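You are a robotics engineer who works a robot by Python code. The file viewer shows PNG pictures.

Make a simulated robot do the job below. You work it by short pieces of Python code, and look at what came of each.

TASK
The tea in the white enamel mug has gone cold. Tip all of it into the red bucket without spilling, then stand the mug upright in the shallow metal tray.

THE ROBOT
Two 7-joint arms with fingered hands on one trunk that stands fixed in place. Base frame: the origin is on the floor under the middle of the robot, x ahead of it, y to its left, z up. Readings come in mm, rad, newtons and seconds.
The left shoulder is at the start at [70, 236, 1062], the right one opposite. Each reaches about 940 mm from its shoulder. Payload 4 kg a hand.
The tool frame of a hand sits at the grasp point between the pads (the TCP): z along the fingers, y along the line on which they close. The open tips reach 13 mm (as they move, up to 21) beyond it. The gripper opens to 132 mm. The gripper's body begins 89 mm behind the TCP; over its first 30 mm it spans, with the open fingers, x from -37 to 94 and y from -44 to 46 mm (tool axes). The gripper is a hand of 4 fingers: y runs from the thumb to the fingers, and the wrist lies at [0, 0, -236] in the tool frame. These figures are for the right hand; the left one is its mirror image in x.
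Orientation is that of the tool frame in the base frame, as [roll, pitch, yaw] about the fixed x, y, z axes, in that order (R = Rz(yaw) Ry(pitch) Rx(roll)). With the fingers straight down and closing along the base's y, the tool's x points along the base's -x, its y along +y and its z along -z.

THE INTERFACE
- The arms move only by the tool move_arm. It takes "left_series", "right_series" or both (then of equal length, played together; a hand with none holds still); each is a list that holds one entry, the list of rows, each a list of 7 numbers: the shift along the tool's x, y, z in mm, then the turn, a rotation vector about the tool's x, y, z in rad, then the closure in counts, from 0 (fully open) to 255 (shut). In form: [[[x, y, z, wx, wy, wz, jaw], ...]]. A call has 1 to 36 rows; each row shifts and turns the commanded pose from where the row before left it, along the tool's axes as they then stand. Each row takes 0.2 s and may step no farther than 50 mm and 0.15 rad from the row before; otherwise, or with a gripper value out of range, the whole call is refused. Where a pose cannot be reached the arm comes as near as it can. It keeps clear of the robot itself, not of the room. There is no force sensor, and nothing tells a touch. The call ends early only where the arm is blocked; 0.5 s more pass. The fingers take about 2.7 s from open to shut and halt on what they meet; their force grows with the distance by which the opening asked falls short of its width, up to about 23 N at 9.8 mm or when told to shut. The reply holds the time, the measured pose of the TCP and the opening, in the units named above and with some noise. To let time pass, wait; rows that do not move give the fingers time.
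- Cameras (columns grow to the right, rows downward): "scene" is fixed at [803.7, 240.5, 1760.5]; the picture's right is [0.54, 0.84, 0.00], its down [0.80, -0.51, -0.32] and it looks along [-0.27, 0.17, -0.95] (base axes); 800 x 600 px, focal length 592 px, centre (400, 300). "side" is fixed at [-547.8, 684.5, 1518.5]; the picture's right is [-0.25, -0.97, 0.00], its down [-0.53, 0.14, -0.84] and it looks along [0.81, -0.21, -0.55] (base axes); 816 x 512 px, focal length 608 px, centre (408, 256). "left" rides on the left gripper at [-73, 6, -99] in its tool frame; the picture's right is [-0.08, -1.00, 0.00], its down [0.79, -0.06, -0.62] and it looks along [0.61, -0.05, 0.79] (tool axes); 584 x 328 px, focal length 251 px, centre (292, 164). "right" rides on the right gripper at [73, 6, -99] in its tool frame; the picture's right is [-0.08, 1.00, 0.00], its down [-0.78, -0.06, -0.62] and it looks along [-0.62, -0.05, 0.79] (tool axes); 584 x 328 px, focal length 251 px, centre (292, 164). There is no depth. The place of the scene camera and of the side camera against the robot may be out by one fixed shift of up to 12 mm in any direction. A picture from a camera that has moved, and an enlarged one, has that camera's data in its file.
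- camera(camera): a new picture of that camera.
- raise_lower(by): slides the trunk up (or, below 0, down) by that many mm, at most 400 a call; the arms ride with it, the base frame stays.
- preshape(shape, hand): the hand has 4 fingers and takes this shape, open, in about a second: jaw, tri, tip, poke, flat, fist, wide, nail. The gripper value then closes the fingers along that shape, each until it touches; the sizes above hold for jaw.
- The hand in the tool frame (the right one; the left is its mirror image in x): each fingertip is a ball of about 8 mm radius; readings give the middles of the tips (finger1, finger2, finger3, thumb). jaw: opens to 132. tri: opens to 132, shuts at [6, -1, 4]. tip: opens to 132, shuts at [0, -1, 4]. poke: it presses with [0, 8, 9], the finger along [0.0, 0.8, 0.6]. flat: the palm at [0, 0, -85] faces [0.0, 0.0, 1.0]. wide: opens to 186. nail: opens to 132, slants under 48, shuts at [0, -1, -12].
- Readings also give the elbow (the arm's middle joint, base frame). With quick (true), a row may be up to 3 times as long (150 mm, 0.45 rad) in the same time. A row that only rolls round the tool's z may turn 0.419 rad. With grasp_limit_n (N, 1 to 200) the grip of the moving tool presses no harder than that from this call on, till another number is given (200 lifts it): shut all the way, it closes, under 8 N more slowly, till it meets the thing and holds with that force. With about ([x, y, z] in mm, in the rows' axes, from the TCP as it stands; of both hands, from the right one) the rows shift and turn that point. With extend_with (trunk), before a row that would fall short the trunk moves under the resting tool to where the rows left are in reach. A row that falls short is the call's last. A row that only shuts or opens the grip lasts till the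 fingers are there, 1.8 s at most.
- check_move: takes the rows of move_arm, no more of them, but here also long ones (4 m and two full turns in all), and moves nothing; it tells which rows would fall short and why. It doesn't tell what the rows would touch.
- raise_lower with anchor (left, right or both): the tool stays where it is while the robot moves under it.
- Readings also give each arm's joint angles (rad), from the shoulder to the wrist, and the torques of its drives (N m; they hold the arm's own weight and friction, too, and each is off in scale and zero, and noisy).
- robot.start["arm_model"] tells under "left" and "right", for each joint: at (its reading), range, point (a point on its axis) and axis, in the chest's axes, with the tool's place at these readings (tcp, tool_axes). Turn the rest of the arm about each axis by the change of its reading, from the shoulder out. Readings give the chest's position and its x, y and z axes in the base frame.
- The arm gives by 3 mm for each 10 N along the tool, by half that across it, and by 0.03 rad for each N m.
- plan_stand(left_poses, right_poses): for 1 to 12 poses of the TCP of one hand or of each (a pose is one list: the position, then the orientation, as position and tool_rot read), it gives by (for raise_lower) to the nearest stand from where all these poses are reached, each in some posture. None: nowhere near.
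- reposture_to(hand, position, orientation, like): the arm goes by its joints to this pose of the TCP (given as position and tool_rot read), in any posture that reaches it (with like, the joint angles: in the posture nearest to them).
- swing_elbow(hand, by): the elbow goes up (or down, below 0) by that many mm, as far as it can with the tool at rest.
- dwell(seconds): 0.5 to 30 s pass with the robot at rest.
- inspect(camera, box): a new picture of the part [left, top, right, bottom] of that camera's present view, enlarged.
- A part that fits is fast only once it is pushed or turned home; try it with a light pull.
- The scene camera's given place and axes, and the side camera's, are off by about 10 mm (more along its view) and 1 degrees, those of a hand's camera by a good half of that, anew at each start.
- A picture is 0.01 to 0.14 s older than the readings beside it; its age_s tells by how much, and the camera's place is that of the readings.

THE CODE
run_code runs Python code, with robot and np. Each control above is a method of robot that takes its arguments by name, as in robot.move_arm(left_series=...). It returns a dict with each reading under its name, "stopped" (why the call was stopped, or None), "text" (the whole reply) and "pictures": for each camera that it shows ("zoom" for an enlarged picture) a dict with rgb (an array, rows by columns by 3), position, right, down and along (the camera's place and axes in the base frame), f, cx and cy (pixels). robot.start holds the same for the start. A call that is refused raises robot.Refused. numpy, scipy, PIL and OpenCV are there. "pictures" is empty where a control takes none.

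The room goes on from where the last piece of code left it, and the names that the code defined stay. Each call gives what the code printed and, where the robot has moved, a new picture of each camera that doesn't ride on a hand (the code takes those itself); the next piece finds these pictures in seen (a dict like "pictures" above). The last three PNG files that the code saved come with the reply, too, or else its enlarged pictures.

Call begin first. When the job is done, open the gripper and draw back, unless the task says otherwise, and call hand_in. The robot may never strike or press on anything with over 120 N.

Request:
begin()

```text
The code runs in /workdir/runs/start0.
t: 0.0
left_position: [312.5, 464.5, 1073.9]
left_tool_rot: [-3.14, -0.003, -3.14]
left_width: 131.8
left_shape: jaw
left_fingertips: [[-22.9, 74.3, 5.3], [-0.4, 73.4, 4.6], [22.7, 74.5, 4.5], [0.2, -75.9, 3.9]]
left_joint angles: [0.305, 2.56, -0.065, 1.974, -1.445, 0.993, -2.871]
left_joint torques: [4.45, 8.5, 4.75, -6.39, -0.01, -0.06, -0.02]
left_elbow: [15.1, 426.9, 1349.8]
right_position: [484.3, 15.1, 1117.1]
right_tool_rot: [-3.14, -0.002, -3.141]
right_width: 131.6
right_shape: jaw
right_fingertips: [[23.2, 73.6, 5.3], [0.5, 74.7, 5.3], [-22.8, 74.3, 5.5], [-0.1, -74.9, 4.2]]
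right_joint angles: [2.674, -0.131, -2.204, 1.215, -1.463, 1.269, 1.023]
right_joint torques: [15.7, 6.8, 2.47, -6.52, 0.04, 0.0, -0.13]
right_elbow: [239.1, -163.6, 1357.3]
trunk travel left (down, up): [-541.0, 399.0]
chest position: [2.8, 1.7, 1061.4]
chest axes: [[1.0, 0.0002, -0.0022], [-0.0002, 1.0, -0.0017], [0.0022, 0.0017, 1.0]]
at 0 s; pictures: scene, side
```

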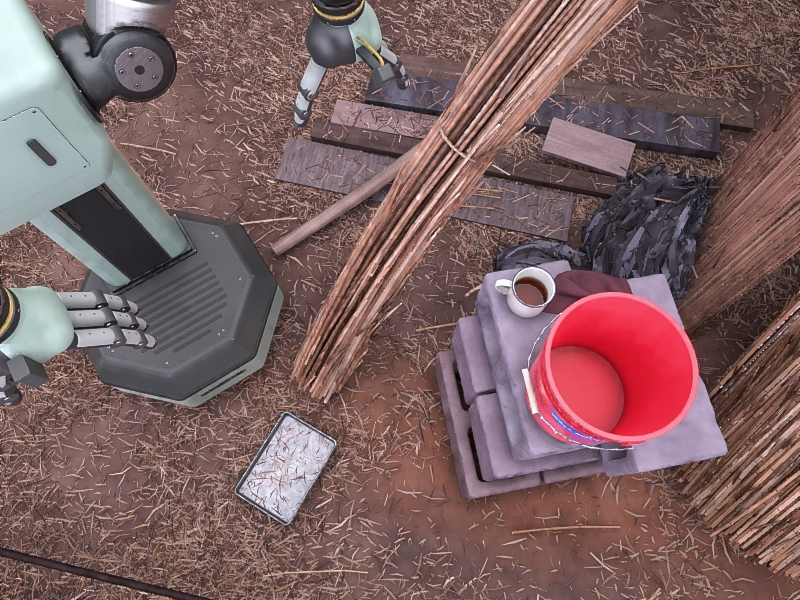

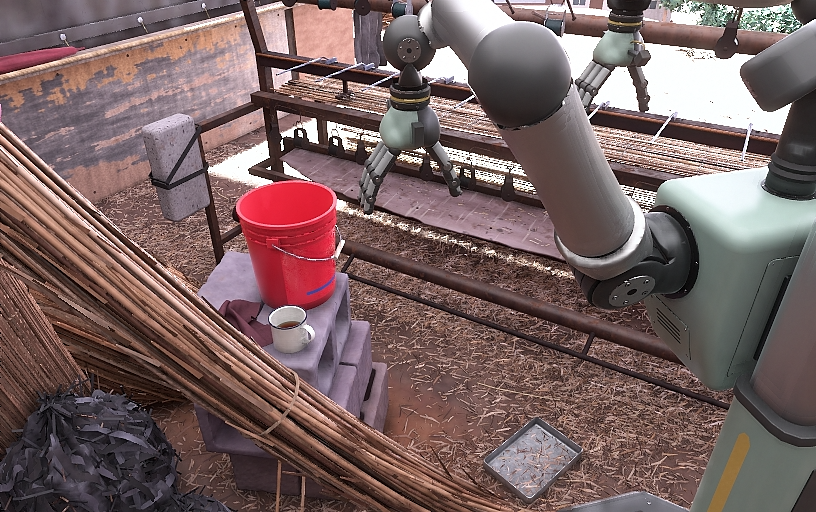

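```python
import numpy as np, json
from PIL import Image
st=robot.start
print(st.keys())
print(st['arm_model'])
for k,p in st['pictures'].items():
    print(k,{a:b for a,b in p.items() if a!='rgb'})
r=robot.inspect(camera='scene',box=[470,240,590,330]); z1=r['pictures']['zoom']; Image.fromarray(z1['rgb']).save('z1.png'); print(r['text'])
r=robot.inspect(camera='side',box=[230,280,350,370]); z2=r['pictures']['zoom']; Image.fromarray(z2['rgb']).save('z2.png'); print(r['text'])
r=robot.camera(camera='left'); z3=r['pictures']['left']; Image.fromarray(z3['rgb']).save('z3.png'); print(r['text'])
```

```text
dict_keys(['stopped', 'text', 't', 'left_position', 'left_tool_rot', 'left_width', 'left_shape', 'left_fingertips', 'left_joint angles', 'left_joint torques', 'left_elbow', 'right_position', 'right_tool_rot', 'right_width', 'right_shape', 'right_fingertips', 'right_joint angles', 'right_joint torques', 'right_elbow', 'trunk travel left (down, up)', 'chest position', 'chest axes', 'pictures', 'arm_model'])
{'left': {'at': [0.30578, 2.5611, -0.06545, 1.97344, -1.44513, 0.99274, -2.87019], 'range': [[-1.15192, 2.96706], [-0.40143, 2.56563], [-2.56563, 2.56563], [0.03491, 2.51327], [-1.46608, 1.46608], [-2.00713, 2.00713], [-3.00197, 3.00197]], 'point': [[67.7, 160.4, 0.7], [67.7, 233.7, 0.8], [41.3, 290.7, 84.0], [9.9, 425.4, 286.4], [290.1, 395.8, 294.3], [307.9, 459.2, 251.6], [308.0, 459.3, 196.6]], 'axis': [[0.0, -1.0, -0.0017], [0.953, -0.0005, 0.303], [0.2534, -0.547, -0.7979], [0.1035, 0.8354, -0.5398], [-0.1437, -0.5245, -0.8392], [-0.9634, 0.2679, -0.0025], [-0.0032, -0.0023, 1.0]], 'slides': [False, False, False, False, False, False, False], 'tcp': [308.6, 459.7, 15.3], 'tool_axes': [[-1.0, -0.0002, -0.0032], [-0.0002, 1.0, 0.0023], [0.0032, 0.0023, -1.0]]}, 'right':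 {'at': [2.67332, -0.13073, -2.20435, 1.21562, -1.46189, 1.2692, 1.02259], 'range': [[-1.15192, 2.96706], [-0.40143, 2.56563], [-2.56563, 2.56563], [0.03491, 2.51327], [-1.46608, 1.46608], [-2.00713, 2.00713], [-3.00197, 3.00197]], 'point': [[67.7, -164.1, 0.1], [67.7, -237.4, 0.0], [114.1, -223.9, 92.3], [237.6, -167.5, 296.5], [415.4, 50.2, 318.6], [479.5, 11.2, 295.4], [479.6, 11.3, 240.4]], 'axis': [[0.0, -1.0, -0.0017], [0.8933, 0.0008, -0.4495], [0.4456, 0.1288, 0.8859], [-0.7546, 0.5865, 0.2943], [0.2503, -0.1574, 0.9553], [0.5209, 0.8536, 0.0041], [0.0035, 0.0027, -1.0]], 'slides': [False, False, False, False, False, False, False], 'tcp': [480.3, 11.8, 59.1], 'tool_axes': [[-1.0, -0.0003, -0.0035], [-0.0003, 1.0, 0.0027], [0.0035, 0.0027, -1.0]]}}
scene {'position': array([ 803.7,  240.5, 1760.5]), 'right': array([0.5431, 0.8397, 0.    ]), 'down': array([ 0.795 , -0.5142, -0.3219]), 'along': array([-0.2703,  0.1748, -0.9468]), 'f': 592.5, 'cx': 400.0, 'cy': 300.0, 'age_s': 0.087}
right {'position': array([ 413.1,   22.2, 1217.3]), 'right': array([ 0.0778,  0.9969, -0.0016]), 'down': array([ 0.7853, -0.0603,  0.6161]), 'along': array([ 0.6141, -0.0492, -0.7876]), 'f': 251.3, 'cx': 292.0, 'cy': 164.0, 'age_s': 0.045}
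left {'position': array([ 387.4,  468.9, 1172.5]), 'right': array([ 0.0779, -0.997 ,  0.0023]), 'down': array([-0.7839, -0.0599,  0.618 ]), 'along': array([-0.616 , -0.0499, -0.7862]), 'f': 251.3, 'cx': 292.0, 'cy': 164.0, 'age_s': 0.02}
side {'position': array([-547.8,  684.5, 1518.5]), 'right': array([-0.2513, -0.9679,  0.    ]), 'down': array([-0.5295,  0.1375, -0.8371]), 'along': array([ 0.8102, -0.2103, -0.5471]), 'f': 608.1, 'cx': 408.0, 'cy': 256.0, 'age_s': 0.086}
6.67 times; it has an f, cx and cy of its own
5.69 times; it has an f, cx and cy of its own
taken
at 0 s; pictures: z1.png, z2.png, z3.png
```

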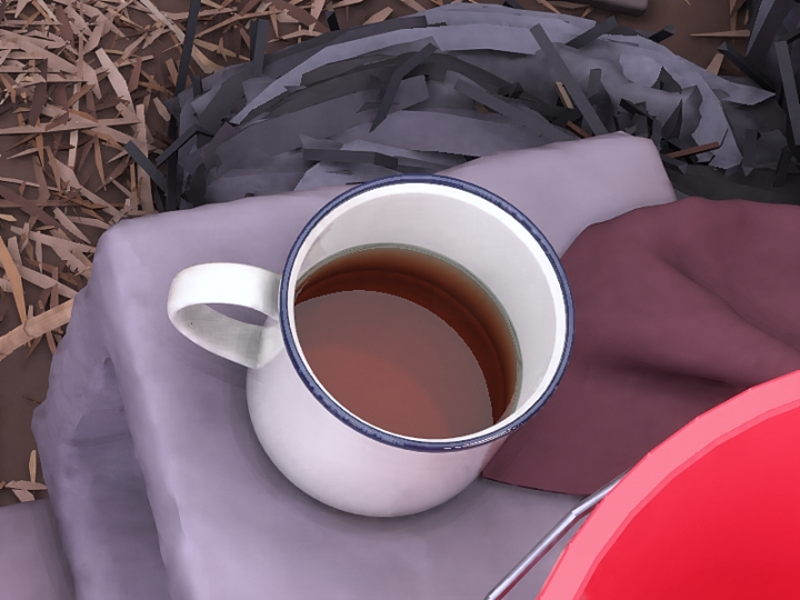

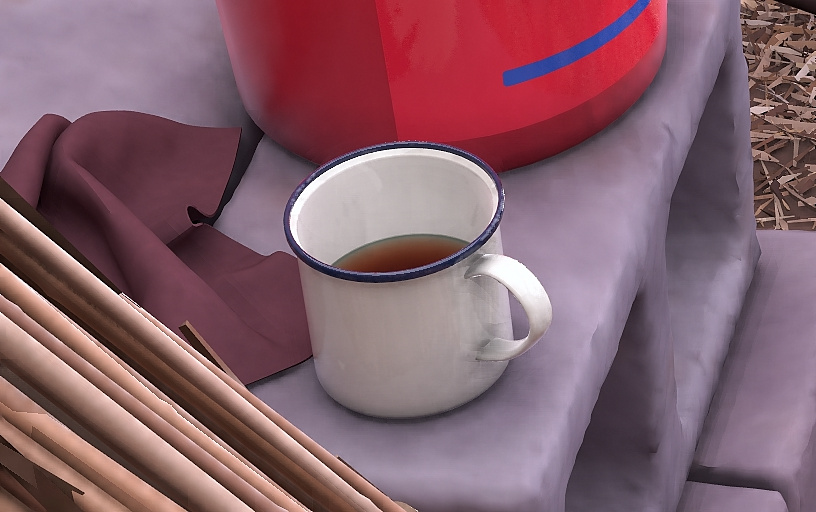

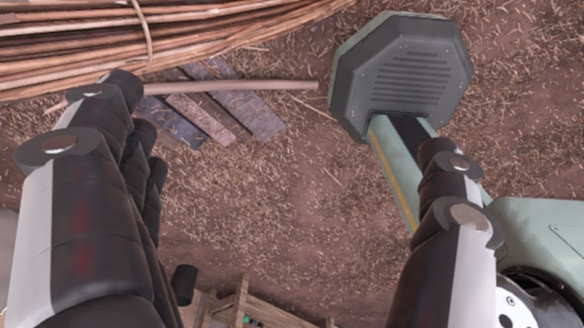

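```python
from scipy.spatial.transform import Rotation as Rot
from scipy.optimize import least_squares
import cv2
np.set_printoptions(precision=3,suppress=True,linewidth=150)
def ray(p,u,v):
    d=np.array(p['along'])+np.array(p['right'])*(u-p['cx'])/p['f']+np.array(p['down'])*(v-p['cy'])/p['f']
    return np.array(p['position'],float),d/np.linalg.norm(d)
def proj(p,X):
    d=np.asarray(X,float)-p['position']; z=d@p['along']
    return np.stack([p['cx']+p['f']*(d@p['right'])/z,p['cy']+p['f']*(d@p['down'])/z],-1)
def tri(*obs):
    A=np.zeros((3,3));b=np.zeros(3);rs=[]
    for p,u,v in obs:
        o,d=ray(p,u,v);M=np.eye(3)-np.outer(d,d);A+=M;b+=M@o;rs.append((o,M))
    X=np.linalg.solve(A,b)
    return X,[round(float(np.linalg.norm(M@(X-o))),1) for o,M in rs]
def onz(p,u,v,z):
    o,d=ray(p,u,v);return o+d*(z-o[2])/d[2]
S=st['pictures']['scene'];D=st['pictures']['side']
print('mug rim c',tri((z1,427,312),(z2,394,211)))
print('handle top',tri((z1,275,295),(z2,480,265)))
print('handle out',tri((z1,172,295),(z2,545,310)))
print('bucket rim',tri((S,622,368),(D,286,205)))
print('tray',tri((S,286,468),(D,533,459)))
for a,b in [((285,411),(583,449)),((338,442),(536,417)),((287,526),(482,460)),((234,492),(529,502))]:
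    print(onz(S,*a,20),onz(D,*b,20))
print('reed band',tri((S,458,148),(D,285,410)))
Image.fromarray(robot.inspect(camera='scene',box=[200,380,380,540])['pictures']['zoom']['rgb']).save('z1.png')
Image.fromarray(robot.inspect(camera='side',box=[450,400,620,512])['pictures']['zoom']['rgb']).save('z2.png')
Image.fromarray(st['pictures']['right']['rgb']).save('z3.png')
```

```text
mug rim c (array([602.082, 686.148, 623.678]), [9.2, 9.2])
handle top (array([570.342, 654.851, 613.551]), [8.6, 8.6])
handle out (array([550.257, 632.202, 601.279]), [8.8, 8.8])
bucket rim (array([825.273, 650.916, 799.812]), [9.3, 9.3])
tray (array([544.219,   7.483, -31.552]), [4.4, 4.4])
[411.783  94.447  20.   ] [ 502.773 -136.309   20.   ]
[571.51  178.794  20.   ] [655.151 -51.623  20.   ]
[688.753 -54.815  20.   ] [541.767 174.172  20.   ]
[ 530.748 -135.521   20.   ] [375.915  96.988  20.   ]
reed band (array([270.944, 718.404, 670.364]), [12.1, 12.1])
at 0 s; pictures: z1.png, z2.png, z3.png
```

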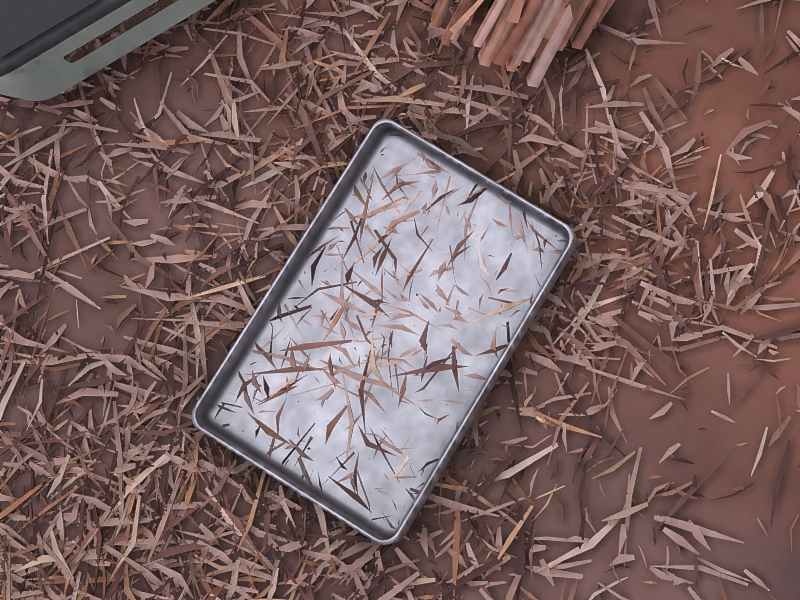

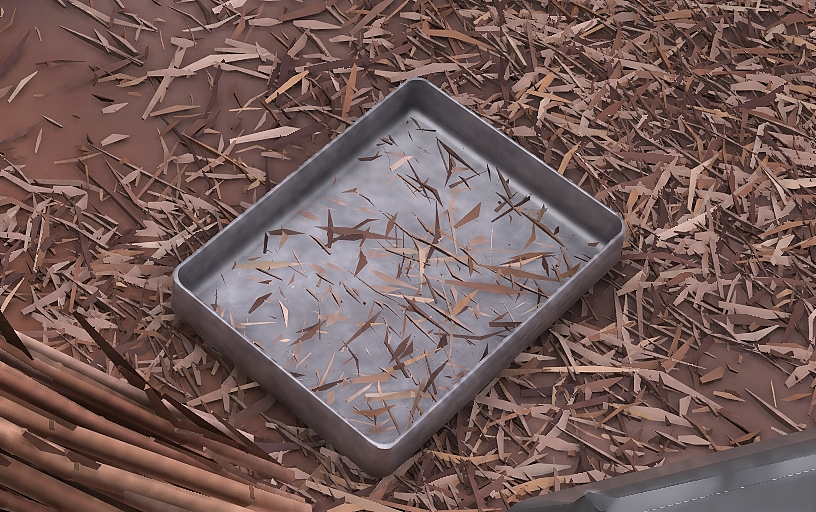

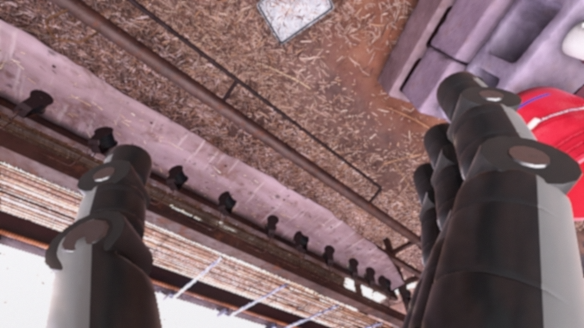

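```python
AM=st['arm_model']
def rotm(ax,a): 
    ax=np.array(ax,float);return Rot.from_rotvec(ax/np.linalg.norm(ax)*a).as_matrix()
def fk(hand,q,chest=None,full=False):
    m=AM[hand];R=np.eye(3);t=np.zeros(3);pts=[];axs=[]
    for i in range(7):
        p=np.array(m['point'][i]);pts.append(R@p+t);axs.append(R@np.array(m['axis'][i]))
        Ri=rotm(m['axis'][i],q[i]-m['at'][i]); t=R@(p-Ri@p)+t; R=R@Ri
    P=R@np.array(m['tcp'])+t; Rt=R@np.array(m['tool_axes']).T
    c=np.array(chest if chest is not None else st['chest position']); C=np.array(st['chest axes']).T
    if full: return C@P+c,C@Rt,np.array(pts)@C.T+c,np.array(axs)@C.T
    return C@P+c,C@Rt
def RofRPY(r): return Rot.from_euler('xyz',r).as_matrix()
def RPY(R): return Rot.from_matrix(R).as_euler('xyz')
def Rap(a,p):
    a=np.radians(a);p=np.radians(p)
    z=np.array([np.cos(p)*np.cos(a),np.cos(p)*np.sin(a),-np.sin(p)]);y=np.array([-np.sin(a),np.cos(a),0]);return np.stack([np.cross(y,z),y,z],1)
print(fk('left',st['left_joint angles'],full=True))
# reeds: intersect scene rays with side polyline
def polyint(pa,A,pb,B):
    B=np.array(B,float);out=[]
    Bs=np.concatenate([np.linspace(B[i],B[i+1],40) for i in range(len(B)-1)])
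    for a in A:
        best=min(((tri((pa,*a),(pb,*b)),b) for b in Bs),key=lambda x:x[0][1][0])
        print(a,best)
polyint(S,[(322,375),(345,320),(375,262),(415,203),(458,148),(520,68),(575,0)],D,[(520,540),(400,480),(285,410),(150,305),(0,190)])
Image.fromarray(S['rgb']).resize((1600,1200)).save('z1.png')
Image.fromarray(D['rgb']).resize((1632,1024)).save('z2.png')
```

```text
(array([ 311.397,  461.193, 1074.762]), array([[-1.   ,  0.002, -0.   ],
       [ 0.002,  1.   , -0.001],
       [ 0.   , -0.001, -1.   ]]), array([[  70.469,  162.115, 1061.678],
       [  70.455,  235.415, 1061.654],
       [  44.31 ,  292.647, 1144.775],
       [  13.53 ,  427.895, 1346.905],
       [ 293.731,  398.093, 1353.985],
       [ 311.454,  461.366, 1311.065],
       [ 311.378,  461.309, 1256.065]]), array([[ 0.   , -1.   ,  0.   ],
       [ 0.954,  0.   ,  0.3  ],
       [ 0.251, -0.549, -0.797],
       [ 0.102,  0.834, -0.542],
       [-0.147, -0.527, -0.837],
       [-0.963,  0.269, -0.   ],
       [ 0.   ,  0.001,  1.   ]]))
(322, 375) ((array([372.964, 239.918,  -4.673]), [1.0, 1.0]), array([480., 520.]))
(345, 320) ((array([322.915, 369.964, 194.362]), [0.6, 0.6]), array([443.077, 501.538]))
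(375, 262) ((array([289.62 , 498.397, 376.924]), [0.4, 0.4]), array([394.103, 476.41 ]))
(415, 203) ((array([278.037, 620.984, 545.296]), [0.4, 0.4]), array([335.128, 440.513]))
(458, 148) ((array([278.196, 724.626, 682.215]), [1.1, 1.1]), array([274.615, 401.923]))
(520, 68) ((array([286.638, 841.075, 860.793]), [1.6, 1.6]), array([188.077, 334.615]))
(575, 0) ((array([293.044, 921.055, 979.298]), [0.3, 0.3]), array([119.231, 281.41 ]))
at 0 s; pictures: z1.png, z2.png
```

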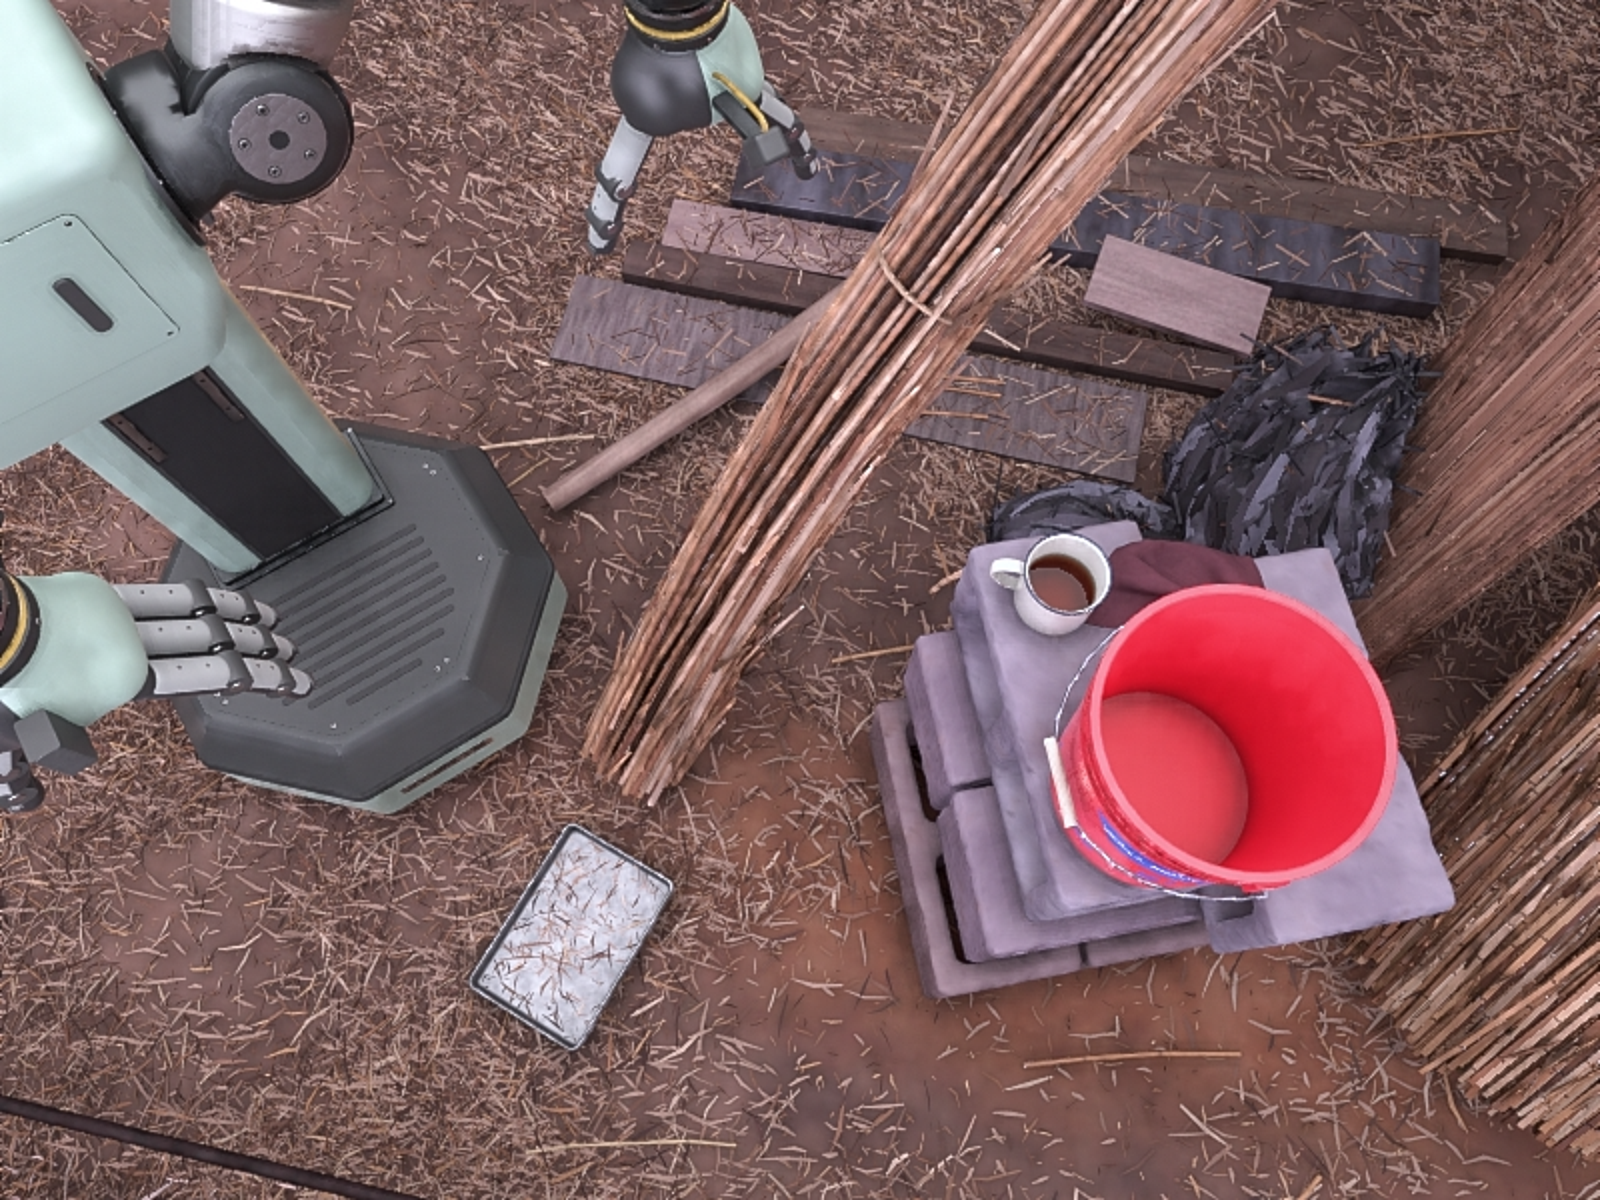

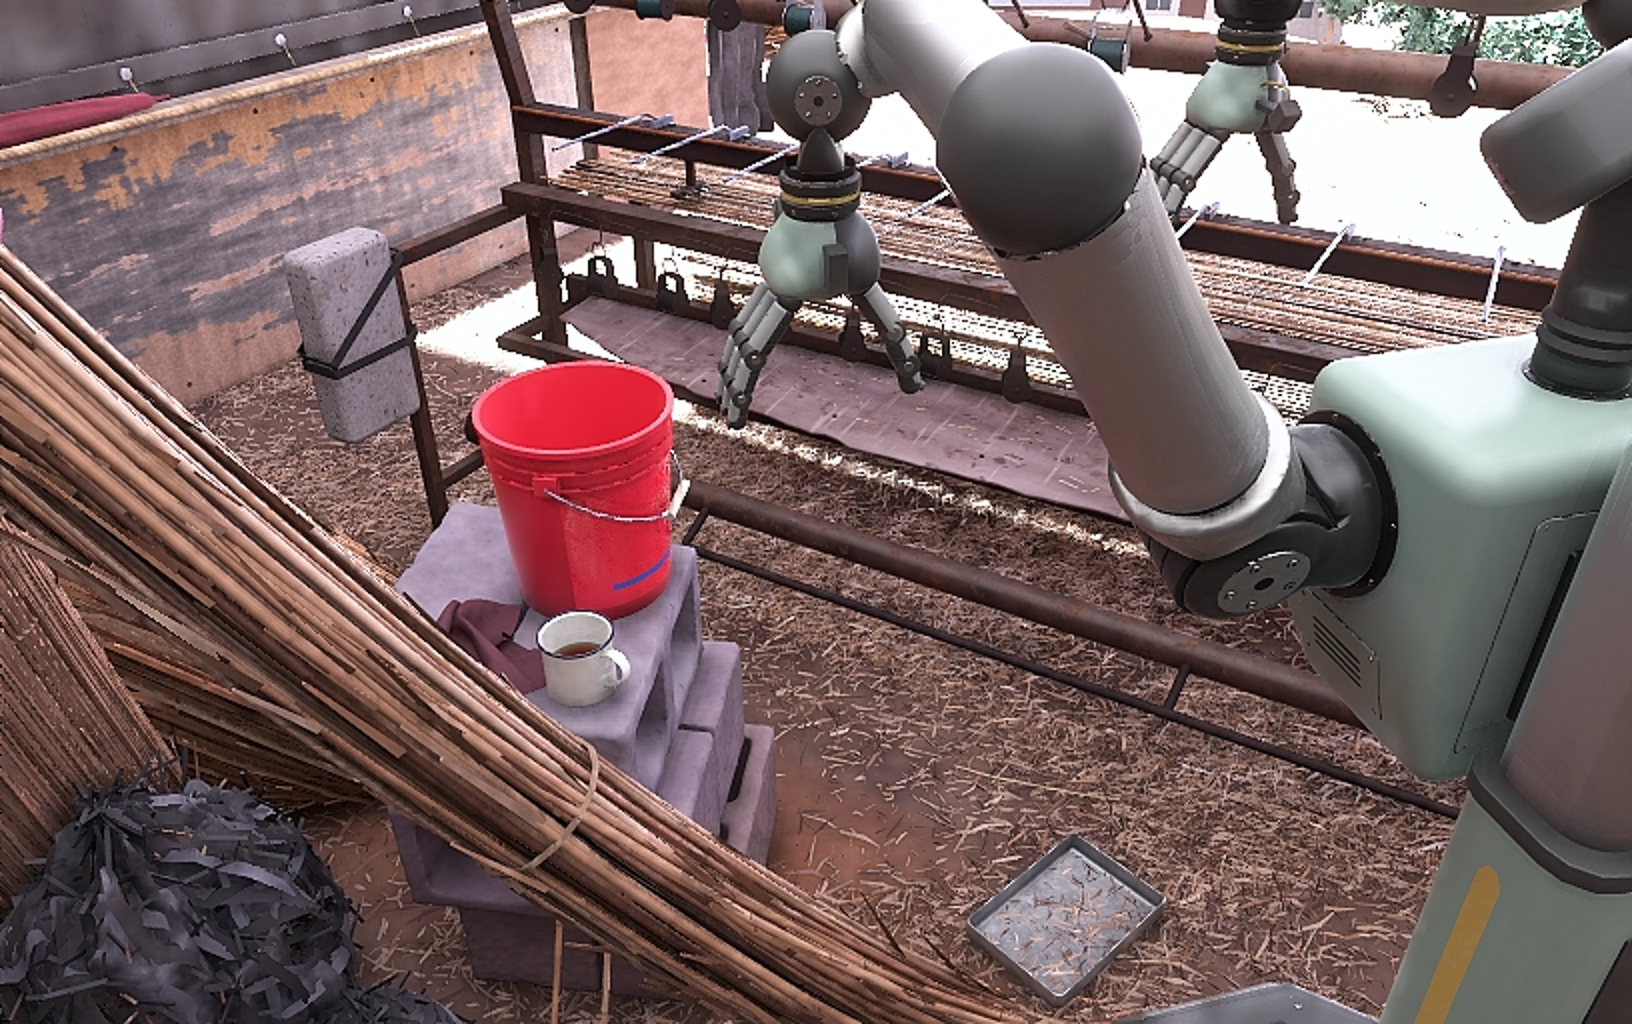

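```python
REED=np.array([(373,240,0),(323,370,194),(290,498,377),(278,621,545),(278,725,682),(287,841,861),(293,921,979),(300,1100,1250)],float)
REEDs=np.concatenate([np.linspace(REED[i],REED[i+1],15) for i in range(len(REED)-1)])
def armpts(q,chest=None,hand='left'):
    P,R,pts,ax=fk(hand,q,chest,True)
    ch=[pts[1],pts[2],pts[3],pts[4],pts[5],pts[6],P]
    return np.concatenate([np.linspace(ch[i],ch[i+1],10) for i in range(len(ch)-1)])
def reedclear(q,chest=None):
    A=armpts(q,chest);return np.min(np.linalg.norm(A[:,None]-REEDs[None],axis=2))
def ik(hand,P,R,q0,chest=None,w=0.5):
    lo,hi=np.array(AM[hand]['range']).T
    def f(q):
        p,r=fk(hand,q,chest)
        return np.concatenate([p-P,300*Rot.from_matrix(r@R.T).as_rotvec(),w*(q-q0)])
    s=least_squares(f,np.clip(q0,lo+.02,hi-.02),bounds=(lo+.01,hi-.01),max_nfev=60)
    return s.x,np.linalg.norm(s.fun[:6])
def sols(hand,P,R,chest=None,n=25):
    lo,hi=np.array(AM[hand]['range']).T;rng=np.random.default_rng(0);out=[]
    for i in range(n):
        q,e=ik(hand,np.array(P,float),R,rng.uniform(lo,hi),chest)
        if e<2: out.append(q)
    out.sort(key=lambda q:q[0])
    for q in out: print(q,'elb',fk(hand,q,chest,True)[2][3].round(),'reed',round(reedclear(q,chest)),'marg',round(min(np.min(q-lo),np.min(hi-q)),2))
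    return out
import time;t0=time.time()
a=sols('left',(602,686,610),Rap(46,35));print(time.time()-t0)
print()
ch=np.array(st['chest position'])-[0,0,400]
a=sols('left',(530,15,50),Rap(-20,35),ch)
```

```text
[ 0.079  0.774 -0.059  1.324  0.029 -0.775  2.604] elb [121. 477. 815.] reed 220 marg 0.4
[ 0.083  0.812 -0.107  1.324  0.017 -0.776  2.672] elb [122. 485. 824.] reed 219 marg 0.33
[ 0.154  0.988 -0.378  1.324 -0.043 -0.773  2.992] elb [130. 519. 868.] reed 220 marg 0.01
[ 0.154  0.988 -0.378  1.324 -0.043 -0.773  2.992] elb [130. 519. 868.] reed 220 marg 0.01
[ 0.172  0.368  0.397  1.321  0.146 -0.734  1.881] elb [154. 372. 752.] reed 243 marg 0.77
[ 0.346  1.131 -0.75   1.323 -0.096 -0.76  -2.992] elb [149. 541. 912.] reed 227 marg 0.01
[ 0.346  1.131 -0.751  1.323 -0.096 -0.76  -2.992] elb [149. 541. 912.] reed 227 marg 0.01
[ 0.45   0.03   0.894  1.32   0.189 -0.651  1.159] elb [239. 270. 758.] reed 259 marg 0.43
[ 0.588 -0.052  1.101  1.32   0.181 -0.619  0.905] elb [276. 245. 780.] reed 259 marg 0.35
[ 0.632  1.205 -1.174  1.322 -0.13  -0.744 -2.762] elb [170. 549. 947.] reed 235 marg 0.24
[ 0.76   1.217 -1.351  1.322 -0.141 -0.737 -2.682] elb [178. 551. 958.] reed 239 marg 0.32
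[ 0.933  1.221 -1.585  1.321 -0.153 -0.728 -2.581] elb [189. 551. 973.] reed 244 marg 0.42
[ 1.246 -0.037  2.045  1.324  0.047 -0.529 -0.125] elb [396. 251. 937.] reed 259 marg 0.36
[ 1.281  1.182 -2.072  1.32  -0.173 -0.705 -2.362] elb [ 217.  547. 1002.] reed 257 marg 0.49
[ 1.364  0.038  2.228  1.324  0.008 -0.525 -0.334] elb [405. 274. 972.] reed 259 marg 0.34
[ 1.47   0.137  2.41   1.324 -0.032 -0.527 -0.55 ] elb [ 408.  304. 1004.] reed 259 marg 0.16
[ 1.478  0.145  2.423  1.324 -0.035 -0.527 -0.566] elb [ 408.  306. 1006.] reed 259 marg 0.14
[ 1.547  0.232  2.556  1.324 -0.065 -0.533 -0.732] elb [ 404.  332. 1028.] reed 259 marg 0.01
3.4028806686401367

[-0.216 -0.166 -0.222  1.439 -0.015 -0.32   1.313] elb [ 27. 171. 322.] reed 232 marg 0.24
[-0.132  0.054 -0.516  1.436  0.158 -0.335  1.601] elb [ 52. 239. 313.] reed 232 marg 0.46
[-0.112  0.088 -0.567  1.435  0.186 -0.342  1.649] elb [ 58. 249. 313.] reed 232 marg 0.49
[ 0.573  0.426 -1.756  1.398  0.589 -0.64   2.606] elb [244. 351. 382.] reed 136 marg 0.4
[ 0.709  0.402 -1.968  1.394  0.613 -0.713  2.778] elb [277. 345. 403.] reed 142 marg 0.22
[ 1.019  0.234 -2.465  1.4    0.572 -0.909 -2.992] elb [349. 297. 461.] reed 197 marg 0.01
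[ 1.019  0.234 -2.465  1.4    0.572 -0.909 -2.992] elb [349. 297. 461.] reed 197 marg 0.01
[ 1.019  0.234 -2.465  1.4    0.572 -0.909 -2.992] elb [349. 297. 461.] reed 197 marg 0.01
[ 1.019  0.234 -2.465  1.4    0.572 -0.909 -2.992] elb [349. 297. 461.] reed 197 marg 0.01
[ 1.019  0.234 -2.465  1.4    0.572 -0.909 -2.992] elb [349. 297. 461.] reed 197 marg 0.01
[ 1.072  0.183 -2.556  1.405  0.537 -0.947 -2.866] elb [361. 282. 474.] reed 202 marg 0.01
at 0 s; pictures: none, as the robot has not moved
```

```python
P=np.array([490,550,950.]);R=Rap(46,35)
q,e=ik('left',P,R,np.array([0.1,0.7,0,1.5,0,-0.8,2.2]));print(q,e,fk('left',q,None,True)[2].round())
q0=np.array(st['left_joint angles'])
for s in np.linspace(0,1,9):
    qq=q0+(q-q0)*s;p,r,pts,_=fk('left',qq,None,True);print(p.round(),pts[3].round(),pts[5].round(),round(reedclear(qq)))
```

```text
[ 0.207  0.56   0.393  2.333  0.142 -1.859  1.915] 0.002006884808990374 [[  70.  162. 1062.]
 [  70.  235. 1062.]
 [  89.  291.  975.]
 [ 158.  430.  786.]
 [ 322.  412. 1015.]
 [ 355.  411. 1086.]
 [ 387.  443. 1054.]]
[ 311.  461. 1075.] [  14.  428. 1347.] [ 311.  461. 1311.] 436
[ 406.  476. 1028.] [  33.  492. 1295.] [ 345.  467. 1257.] 416
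[ 509.  450. 1018.] [  55.  541. 1229.] [ 372.  457. 1210.] 471
[ 589.  415. 1053.] [  78.  572. 1153.] [ 388.  439. 1176.] 441
[ 629.  409. 1114.] [ 100.  583. 1071.] [ 396.  421. 1153.] 381
[ 627.  447. 1160.] [120. 573. 989.] [ 395.  407. 1138.] 338
[ 593.  514. 1149.] [137. 543. 911.] [ 387.  401. 1125.] 313
[ 544.  562. 1070.] [150. 494. 842.] [ 373.  404. 1109.] 308
[490. 550. 950.] [158. 430. 786.] [ 355.  411. 1086.] 321
at 0 s; pictures: none, as the robot has not moved
```

```python
last={}
def upd(r):
    global last
    last=r
    if r.get('stopped'): print('STOPPED',r['stopped'])
    return r
def show(r=None,hand='left'):
    r=r or last
    print('t',r['t'],'P',r[hand+'_position'],'rpy',r[hand+'_tool_rot'],'w',r[hand+'_width'],'\nq',r[hand+'_joint angles'],'elb',r[hand+'_elbow'],'tq',r[hand+'_joint torques'],'chest',r['chest position'])
pics=[]
def snap(cam='left',name=None,scale=2):
    p=robot.camera(camera=cam)['pictures'][cam]
    p['state']={k:v for k,v in last.items() if k not in('pictures','text')}
    pics.append(p)
    im=Image.fromarray(p['rgb'])
    if name: im.resize((im.width*scale,im.height*scale),Image.LANCZOS).save(name)
    print('pic',len(pics)-1,p['position'])
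    return p
r=upd(robot.reposture_to(hand='left',position=P.tolist(),orientation=RPY(R).tolist(),like=q.tolist()))
print(r['text']);snap('left','a.png')
```

```text
t: 3.2
left_position: [490.3, 548.5, 952.4]
left_tool_rot: [-3.136, 0.961, -2.334]
left_width: 131.9
left_shape: jaw
left_fingertips: [[-22.9, 74.3, 5.3], [-0.4, 73.4, 4.6], [22.7, 74.5, 4.5], [0.2, -75.9, 3.9]]
left_joint angles: [-0.033, 2.232, -0.024, 2.314, -1.134, -0.529, -1.468]
left_joint torques: [8.64, 10.41, 6.28, -4.32, -0.26, -0.71, -0.07]
left_elbow: [111.7, 513.7, 1272.0]
right_position: [484.5, 15.3, 1117.2]
right_tool_rot: [-3.138, -0.002, -3.141]
right_width: 131.6
right_shape: jaw
right_fingertips: [[23.2, 73.6, 5.3], [0.5, 74.7, 5.3], [-22.8, 74.3, 5.5], [-0.1, -74.9, 4.2]]
right_joint angles: [2.676, -0.134, -2.21, 1.213, -1.463, 1.276, 1.018]
right_joint torques: [16.1, 6.33, 3.3, -6.5, 0.05, 0.06, -0.04]
right_elbow: [240.7, -161.7, 1356.4]
trunk travel left (down, up): [-541.0, 399.0]
chest position: [3.1, 1.8, 1061.1]
chest axes: [[1.0, 0.0, -0.0024], [0.0, 1.0, -0.0018], [0.0024, 0.0018, 1.0]]
pic 0 [ 457.9  526.3 1068.3]
at 3 s; pictures: scene, side, a.png
```

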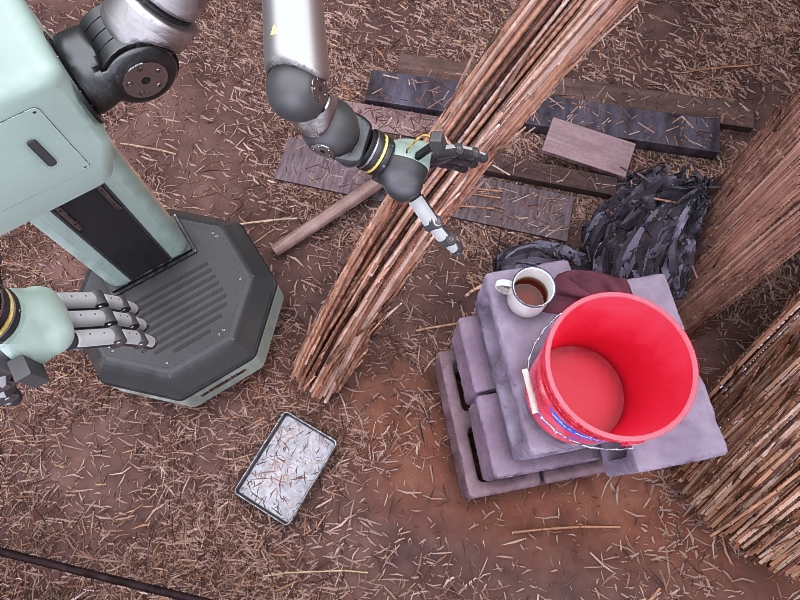

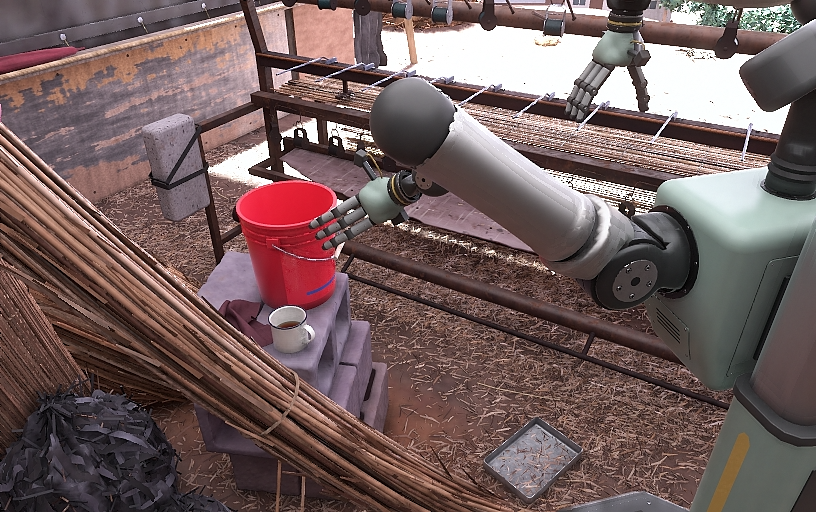

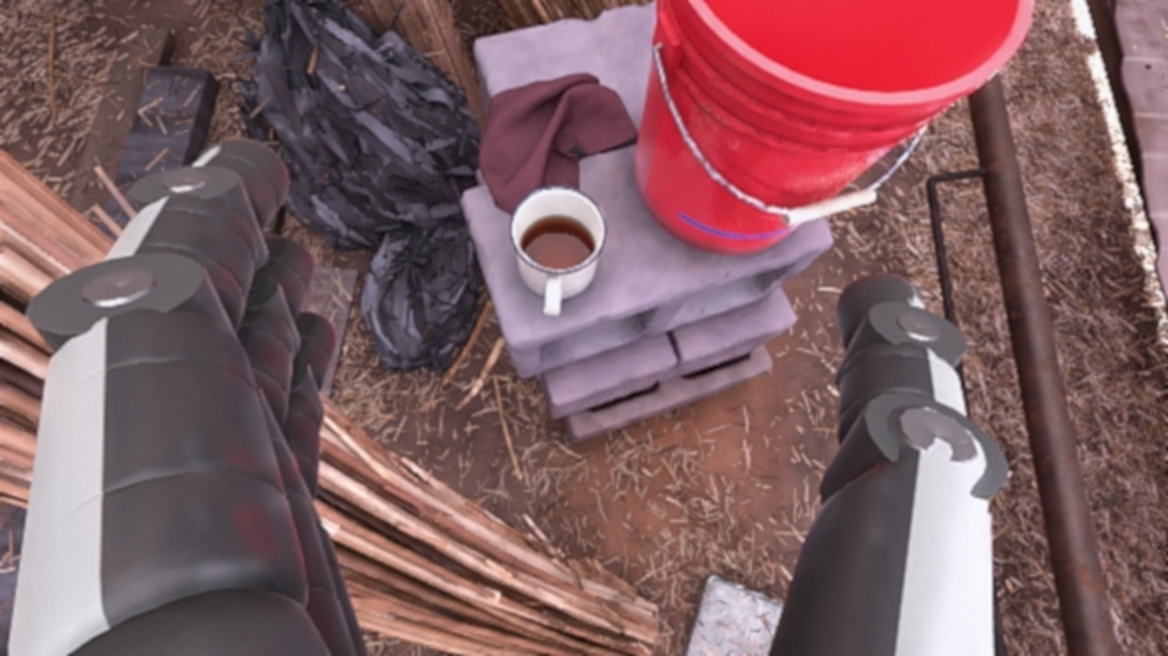

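```python
from scipy.spatial.transform import Slerp
JAW={'left':0,'right':0}
def cur(hand='left'): return np.array(last[hand+'_position'],float),RofRPY(last[hand+'_tool_rot'])
def rows_from(poses,hand='left',jaw=None,start=None):
    P,R=start or cur(hand);rows=[]
    j=JAW[hand] if jaw is None else jaw
    for Pn,Rn in poses:
        rows.append([*map(float,R.T@(Pn-P)),*map(float,Rot.from_matrix(R.T@Rn).as_rotvec()),j]);P,R=Pn,Rn
    return rows
def line(P0,R0,P1,R1,mm=30,rad=0.1,smooth=True,n=None):
    P1=np.array(P1,float);d=np.linalg.norm(P1-P0);rv=Rot.from_matrix(R0.T@R1).as_rotvec()
    k=np.pi/2 if smooth else 1
    n=n or max(2,int(np.ceil(k*max(d/mm,np.linalg.norm(rv)/rad))))
    out=[]
    for i in range(1,n+1):
        s=i/n
        if smooth: s=.5-.5*np.cos(np.pi*s)
        out.append((P0+(P1-P0)*s,R0@Rot.from_rotvec(rv*s).as_matrix()))
    return out
def play(poses,hand='left',**kw):
    rows=rows_from(poses,hand)
    for i in range(0,len(rows),36):
        r=upd(robot.move_arm(**{hand+'_series':[rows[i:i+36]]},**kw))
        if r.get('stopped'): break
    P,R=cur(hand)
    print('err',(P-poses[-1][0]).round(1),Rot.from_matrix(R@poses[-1][1].T).as_rotvec().round(3));show(hand=hand)
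    return r
def goto(P1,R1=None,hand='left',mm=30,rad=0.1,n=None,**kw):
    P0,R0=cur(hand);R1=R0 if R1 is None else R1
    return play(line(P0,R0,P1,R1,mm,rad,n=n),hand,**kw)
goto((640,560,1000),Rap(30,25));snap('left','a.png')
goto((600,690,950),Rap(46,40));snap('left','b.png')
goto((520,620,800),Rap(46,30));snap('left','c.png')
```

```text
err [-0.3  2.5 -3.9] [-0.001  0.006 -0.001]
t 5.4 P [639.7, 562.5, 996.1] rpy [3.136, 1.129, -2.624] w 131.9 
q [-0.23, 2.157, 0.087, 1.955, -0.663, -0.567, -2.08] elb [144.4, 523.0, 1245.1] tq [12.05, 11.65, 8.44, -4.46, 0.83, -0.76, -0.18] chest [4.2, 2.3, 1061.9]
pic 1 [ 586.8  536.7 1104.9]
err [0.  0.5 0.1] [-0.002 -0.002 -0.001]
t 7.3 P [600.0, 690.5, 950.1] rpy [-3.137, 0.873, -2.336] w 131.9 
q [-0.311, 2.15, 0.049, 1.63, -0.822, -0.258, -2.018] elb [158.4, 525.2, 1234.7] tq [12.03, 14.73, 8.37, -4.81, 0.47, -0.65, -0.06] chest [4.3, 2.5, 1061.9]
pic 2 [ 575.8  673.2 1069.5]
err [ 0.1 -2.   0.1] [0.001 0.006 0.004]
t 9.8 P [520.1, 618.0, 800.1] rpy [3.132, 1.044, -2.343] w 131.9 
q [-0.379, 1.939, -0.166, 2.066, -0.602, -0.96, -1.944] elb [143.6, 560.9, 1161.9] tq [10.58, 14.0, 7.69, -1.26, 0.53, -0.78, -0.09] chest [3.4, 2.3, 1063.4]
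pic 3 [483.6 586.8 912.2]
at 10 s; pictures: scene, side, a.png, b.png, c.png
```

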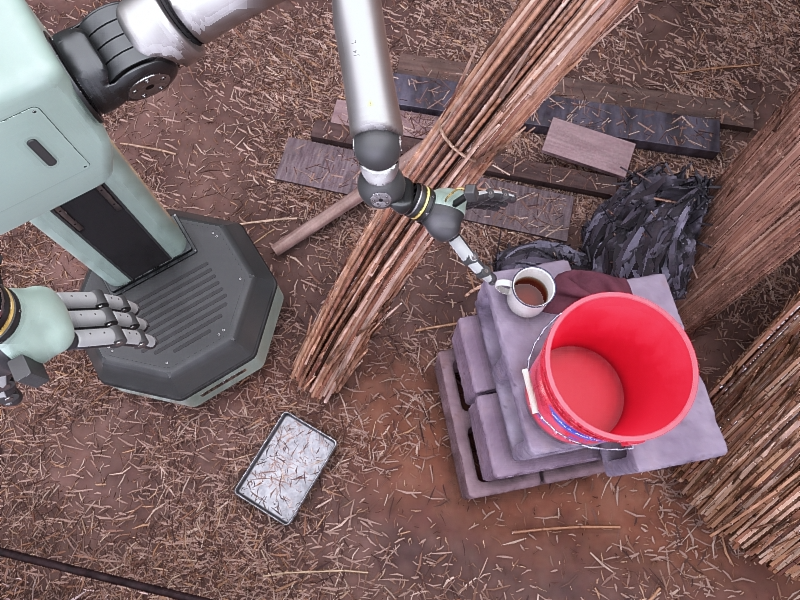

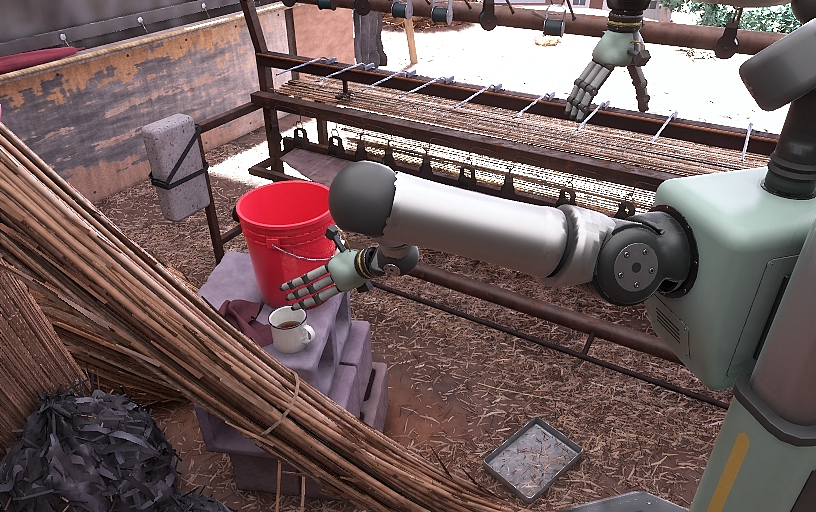

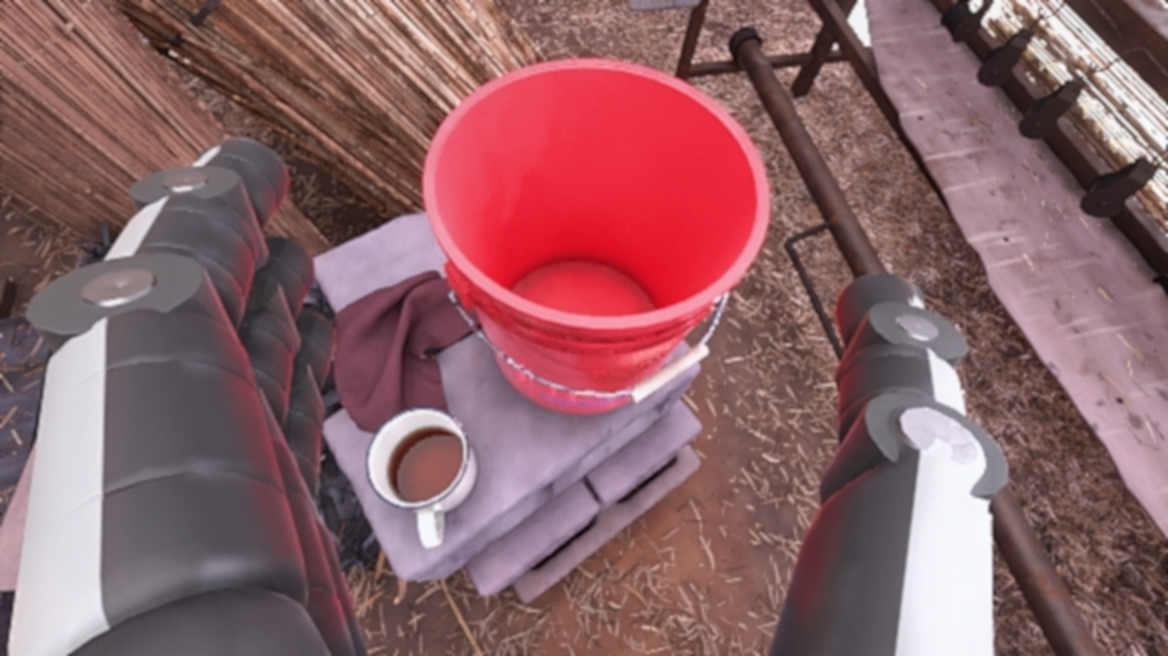

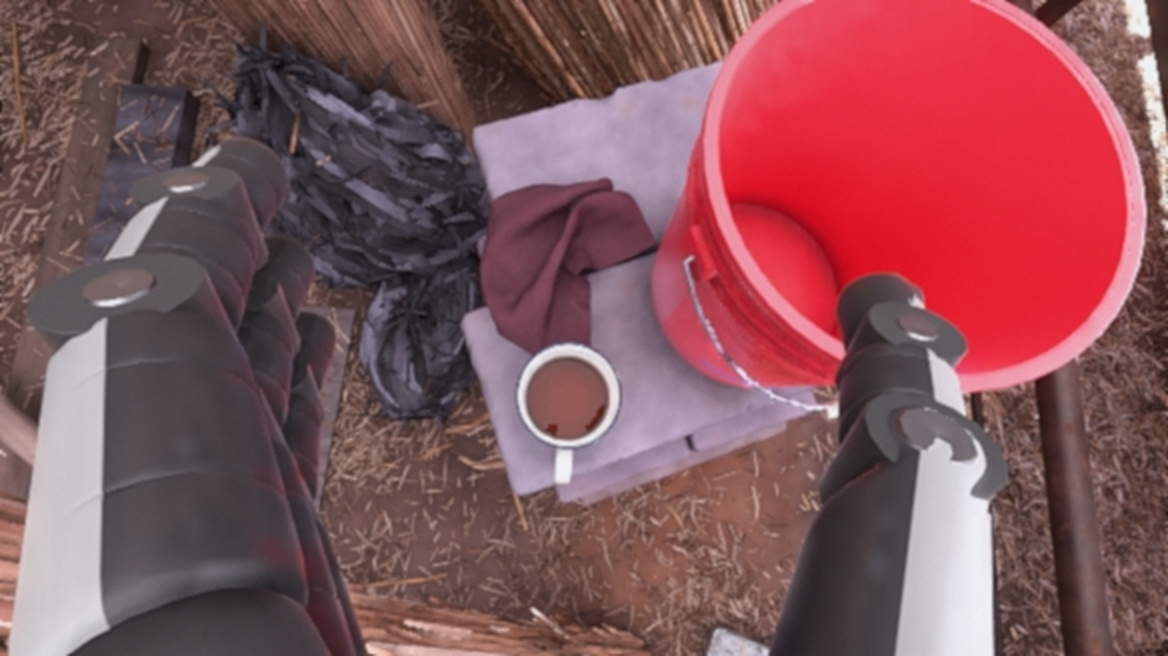

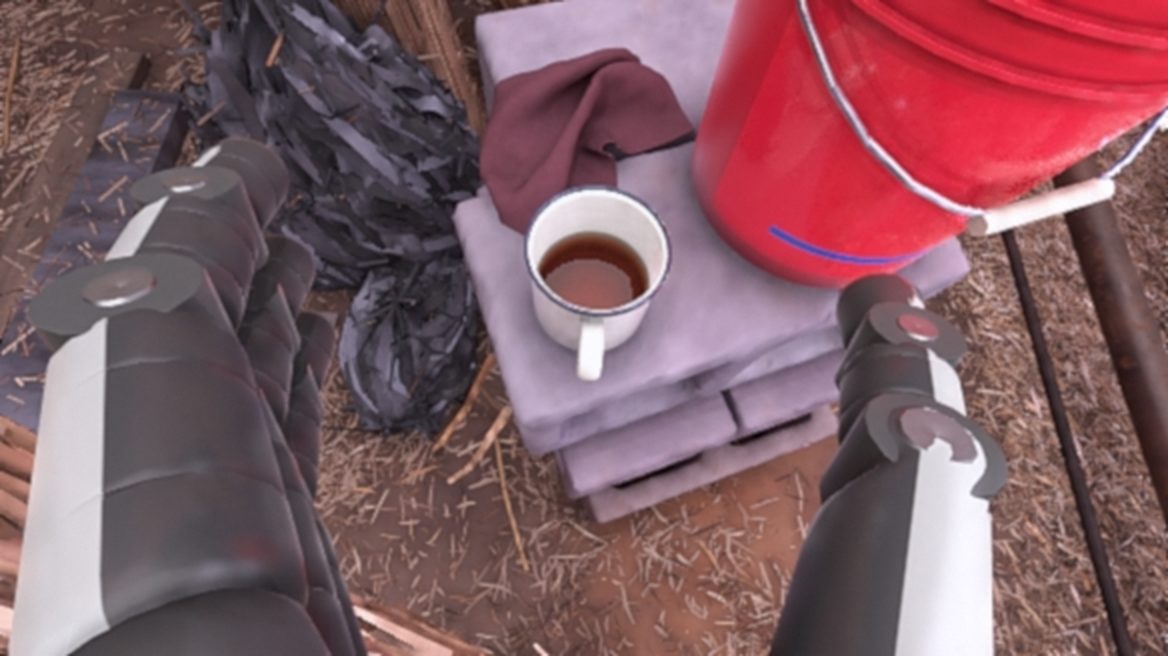

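```python
sift=cv2.SIFT_create(4000,contrastThreshold=0.02)
fmask=np.full((656,1168),255,np.uint8)
cv2.fillPoly(fmask,[np.array([(0,656),(15,290),(120,170),(230,125),(300,160),(345,310),(335,480),(380,656)]),np.array([(760,656),(825,280),(890,260),(975,320),(1020,470),(1010,656)])],0)
def feats(p,mask=fmask):
    g=cv2.resize(cv2.cvtColor(p['rgb'],cv2.COLOR_RGB2GRAY),None,fx=2,fy=2,interpolation=cv2.INTER_CUBIC)
    k,d=sift.detectAndCompute(g,mask);return (np.array([x.pt for x in k])+.5)/2,d
F=[feats(p) for p in pics]
def match(i,j,tol=6):
    m=cv2.BFMatcher().knnMatch(F[i][1],F[j][1],k=2);out=[]
    for a,b in m:
        if a.distance<.75*b.distance:
            u=F[i][0][a.queryIdx];v=F[j][0][a.trainIdx]
            X,e=tri((pics[i],*u),(pics[j],*v))
            if np.linalg.norm(proj(pics[i],X)-u)<tol and -150<X[2]<1000 and (X-pics[i]['position'])@pics[i]['along']>100: out.append((i,j,u,v,X))
    return out
M=[]
for i in range(4):
    for j in range(i+1,4):
        m=match(i,j);print(i,j,len(m));M+=m
def corr(p,x):
    B=np.stack([p['right'],p['down'],p['along']],1);B2=B@Rot.from_rotvec(x[:3]).as_matrix()
    q=dict(p);q['right'],q['down'],q['along']=B2.T;q['position']=p['position']+B@x[3:6];return q
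def rays(p,U):
    U=np.asarray(U,float);d=p['along']+np.outer((U[:,0]-p['cx'])/p['f'],p['right'])+np.outer((U[:,1]-p['cy'])/p['f'],p['down']);return d/np.linalg.norm(d,axis=1)[:,None]
def groups(M):
    G={}
    for i,j,u,v,X in M: G.setdefault((i,j),[]).append((*u,*v))
    return {k:np.array(v) for k,v in G.items()}
G=groups(M)
def res(x,n=4):
    C=[corr(corr(pics[i],x[:6]),x[6+6*i:12+6*i]) for i in range(n)];out=[]
    for (i,j),A in G.items():
        a=rays(C[i],A[:,:2]);b=rays(C[j],A[:,2:]);t=C[j]['position']-C[i]['position']
        nn=np.cross(t,a);nn/=np.linalg.norm(nn,axis=1)[:,None];out.append((nn*b).sum(1)*251/0.5)
    out.append(x[:3]/0.008);out.append(x[3:6]/4)
    out.append((x[6:].reshape(-1,6)/[.002,.002,.002,.7,.7,.7]).ravel())
    return np.concatenate(out)
s=least_squares(res,np.zeros(30),loss='soft_l1',x_scale=np.tile([.01]*3+[4]*3,5));print(s.x.reshape(-1,6),np.median(abs(res(np.zeros(30)))),np.median(abs(s.fun)))
XC=s.x[:6]
C=[corr(corr(pics[i],s.x[:6]),s.x[6+6*i:12+6*i]) for i in range(4)]
for (i,j),A in G.items():
    Z=np.array([tri((C[i],*a[:2]),(C[j],*a[2:]))[0] for a in A]);print(i,j,np.percentile(Z[:,2],[10,30,50,70,90]).round())
```

```text
0 1 111
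0 2 306
0 3 344
1 2 58
1 3 91
2 3 198
[[-0.019  0.005 -0.001 -2.474 -1.915  1.697]
 [ 0.     0.     0.001 -0.141  0.492  0.393]
 [ 0.    -0.001 -0.     0.248 -0.154  0.291]
 [ 0.    -0.     0.    -0.086 -0.155 -0.182]
 [-0.001  0.001 -0.001 -0.075 -0.158 -0.467]] 0.8844456984407287 0.28086807065646474
0 1 [ -1.   4.  10.  17. 377.]
0 2 [-18.  -1.   8.  22. 233.]
0 3 [-24.  -0.  17. 119. 452.]
1 2 [  2.   7.  10.  22. 566.]
1 3 [-8.  2.  6.  9. 18.]
2 3 [-22.  -2.   9.  30. 325.]
at 10 s; pictures: none, as the robot has not moved
```

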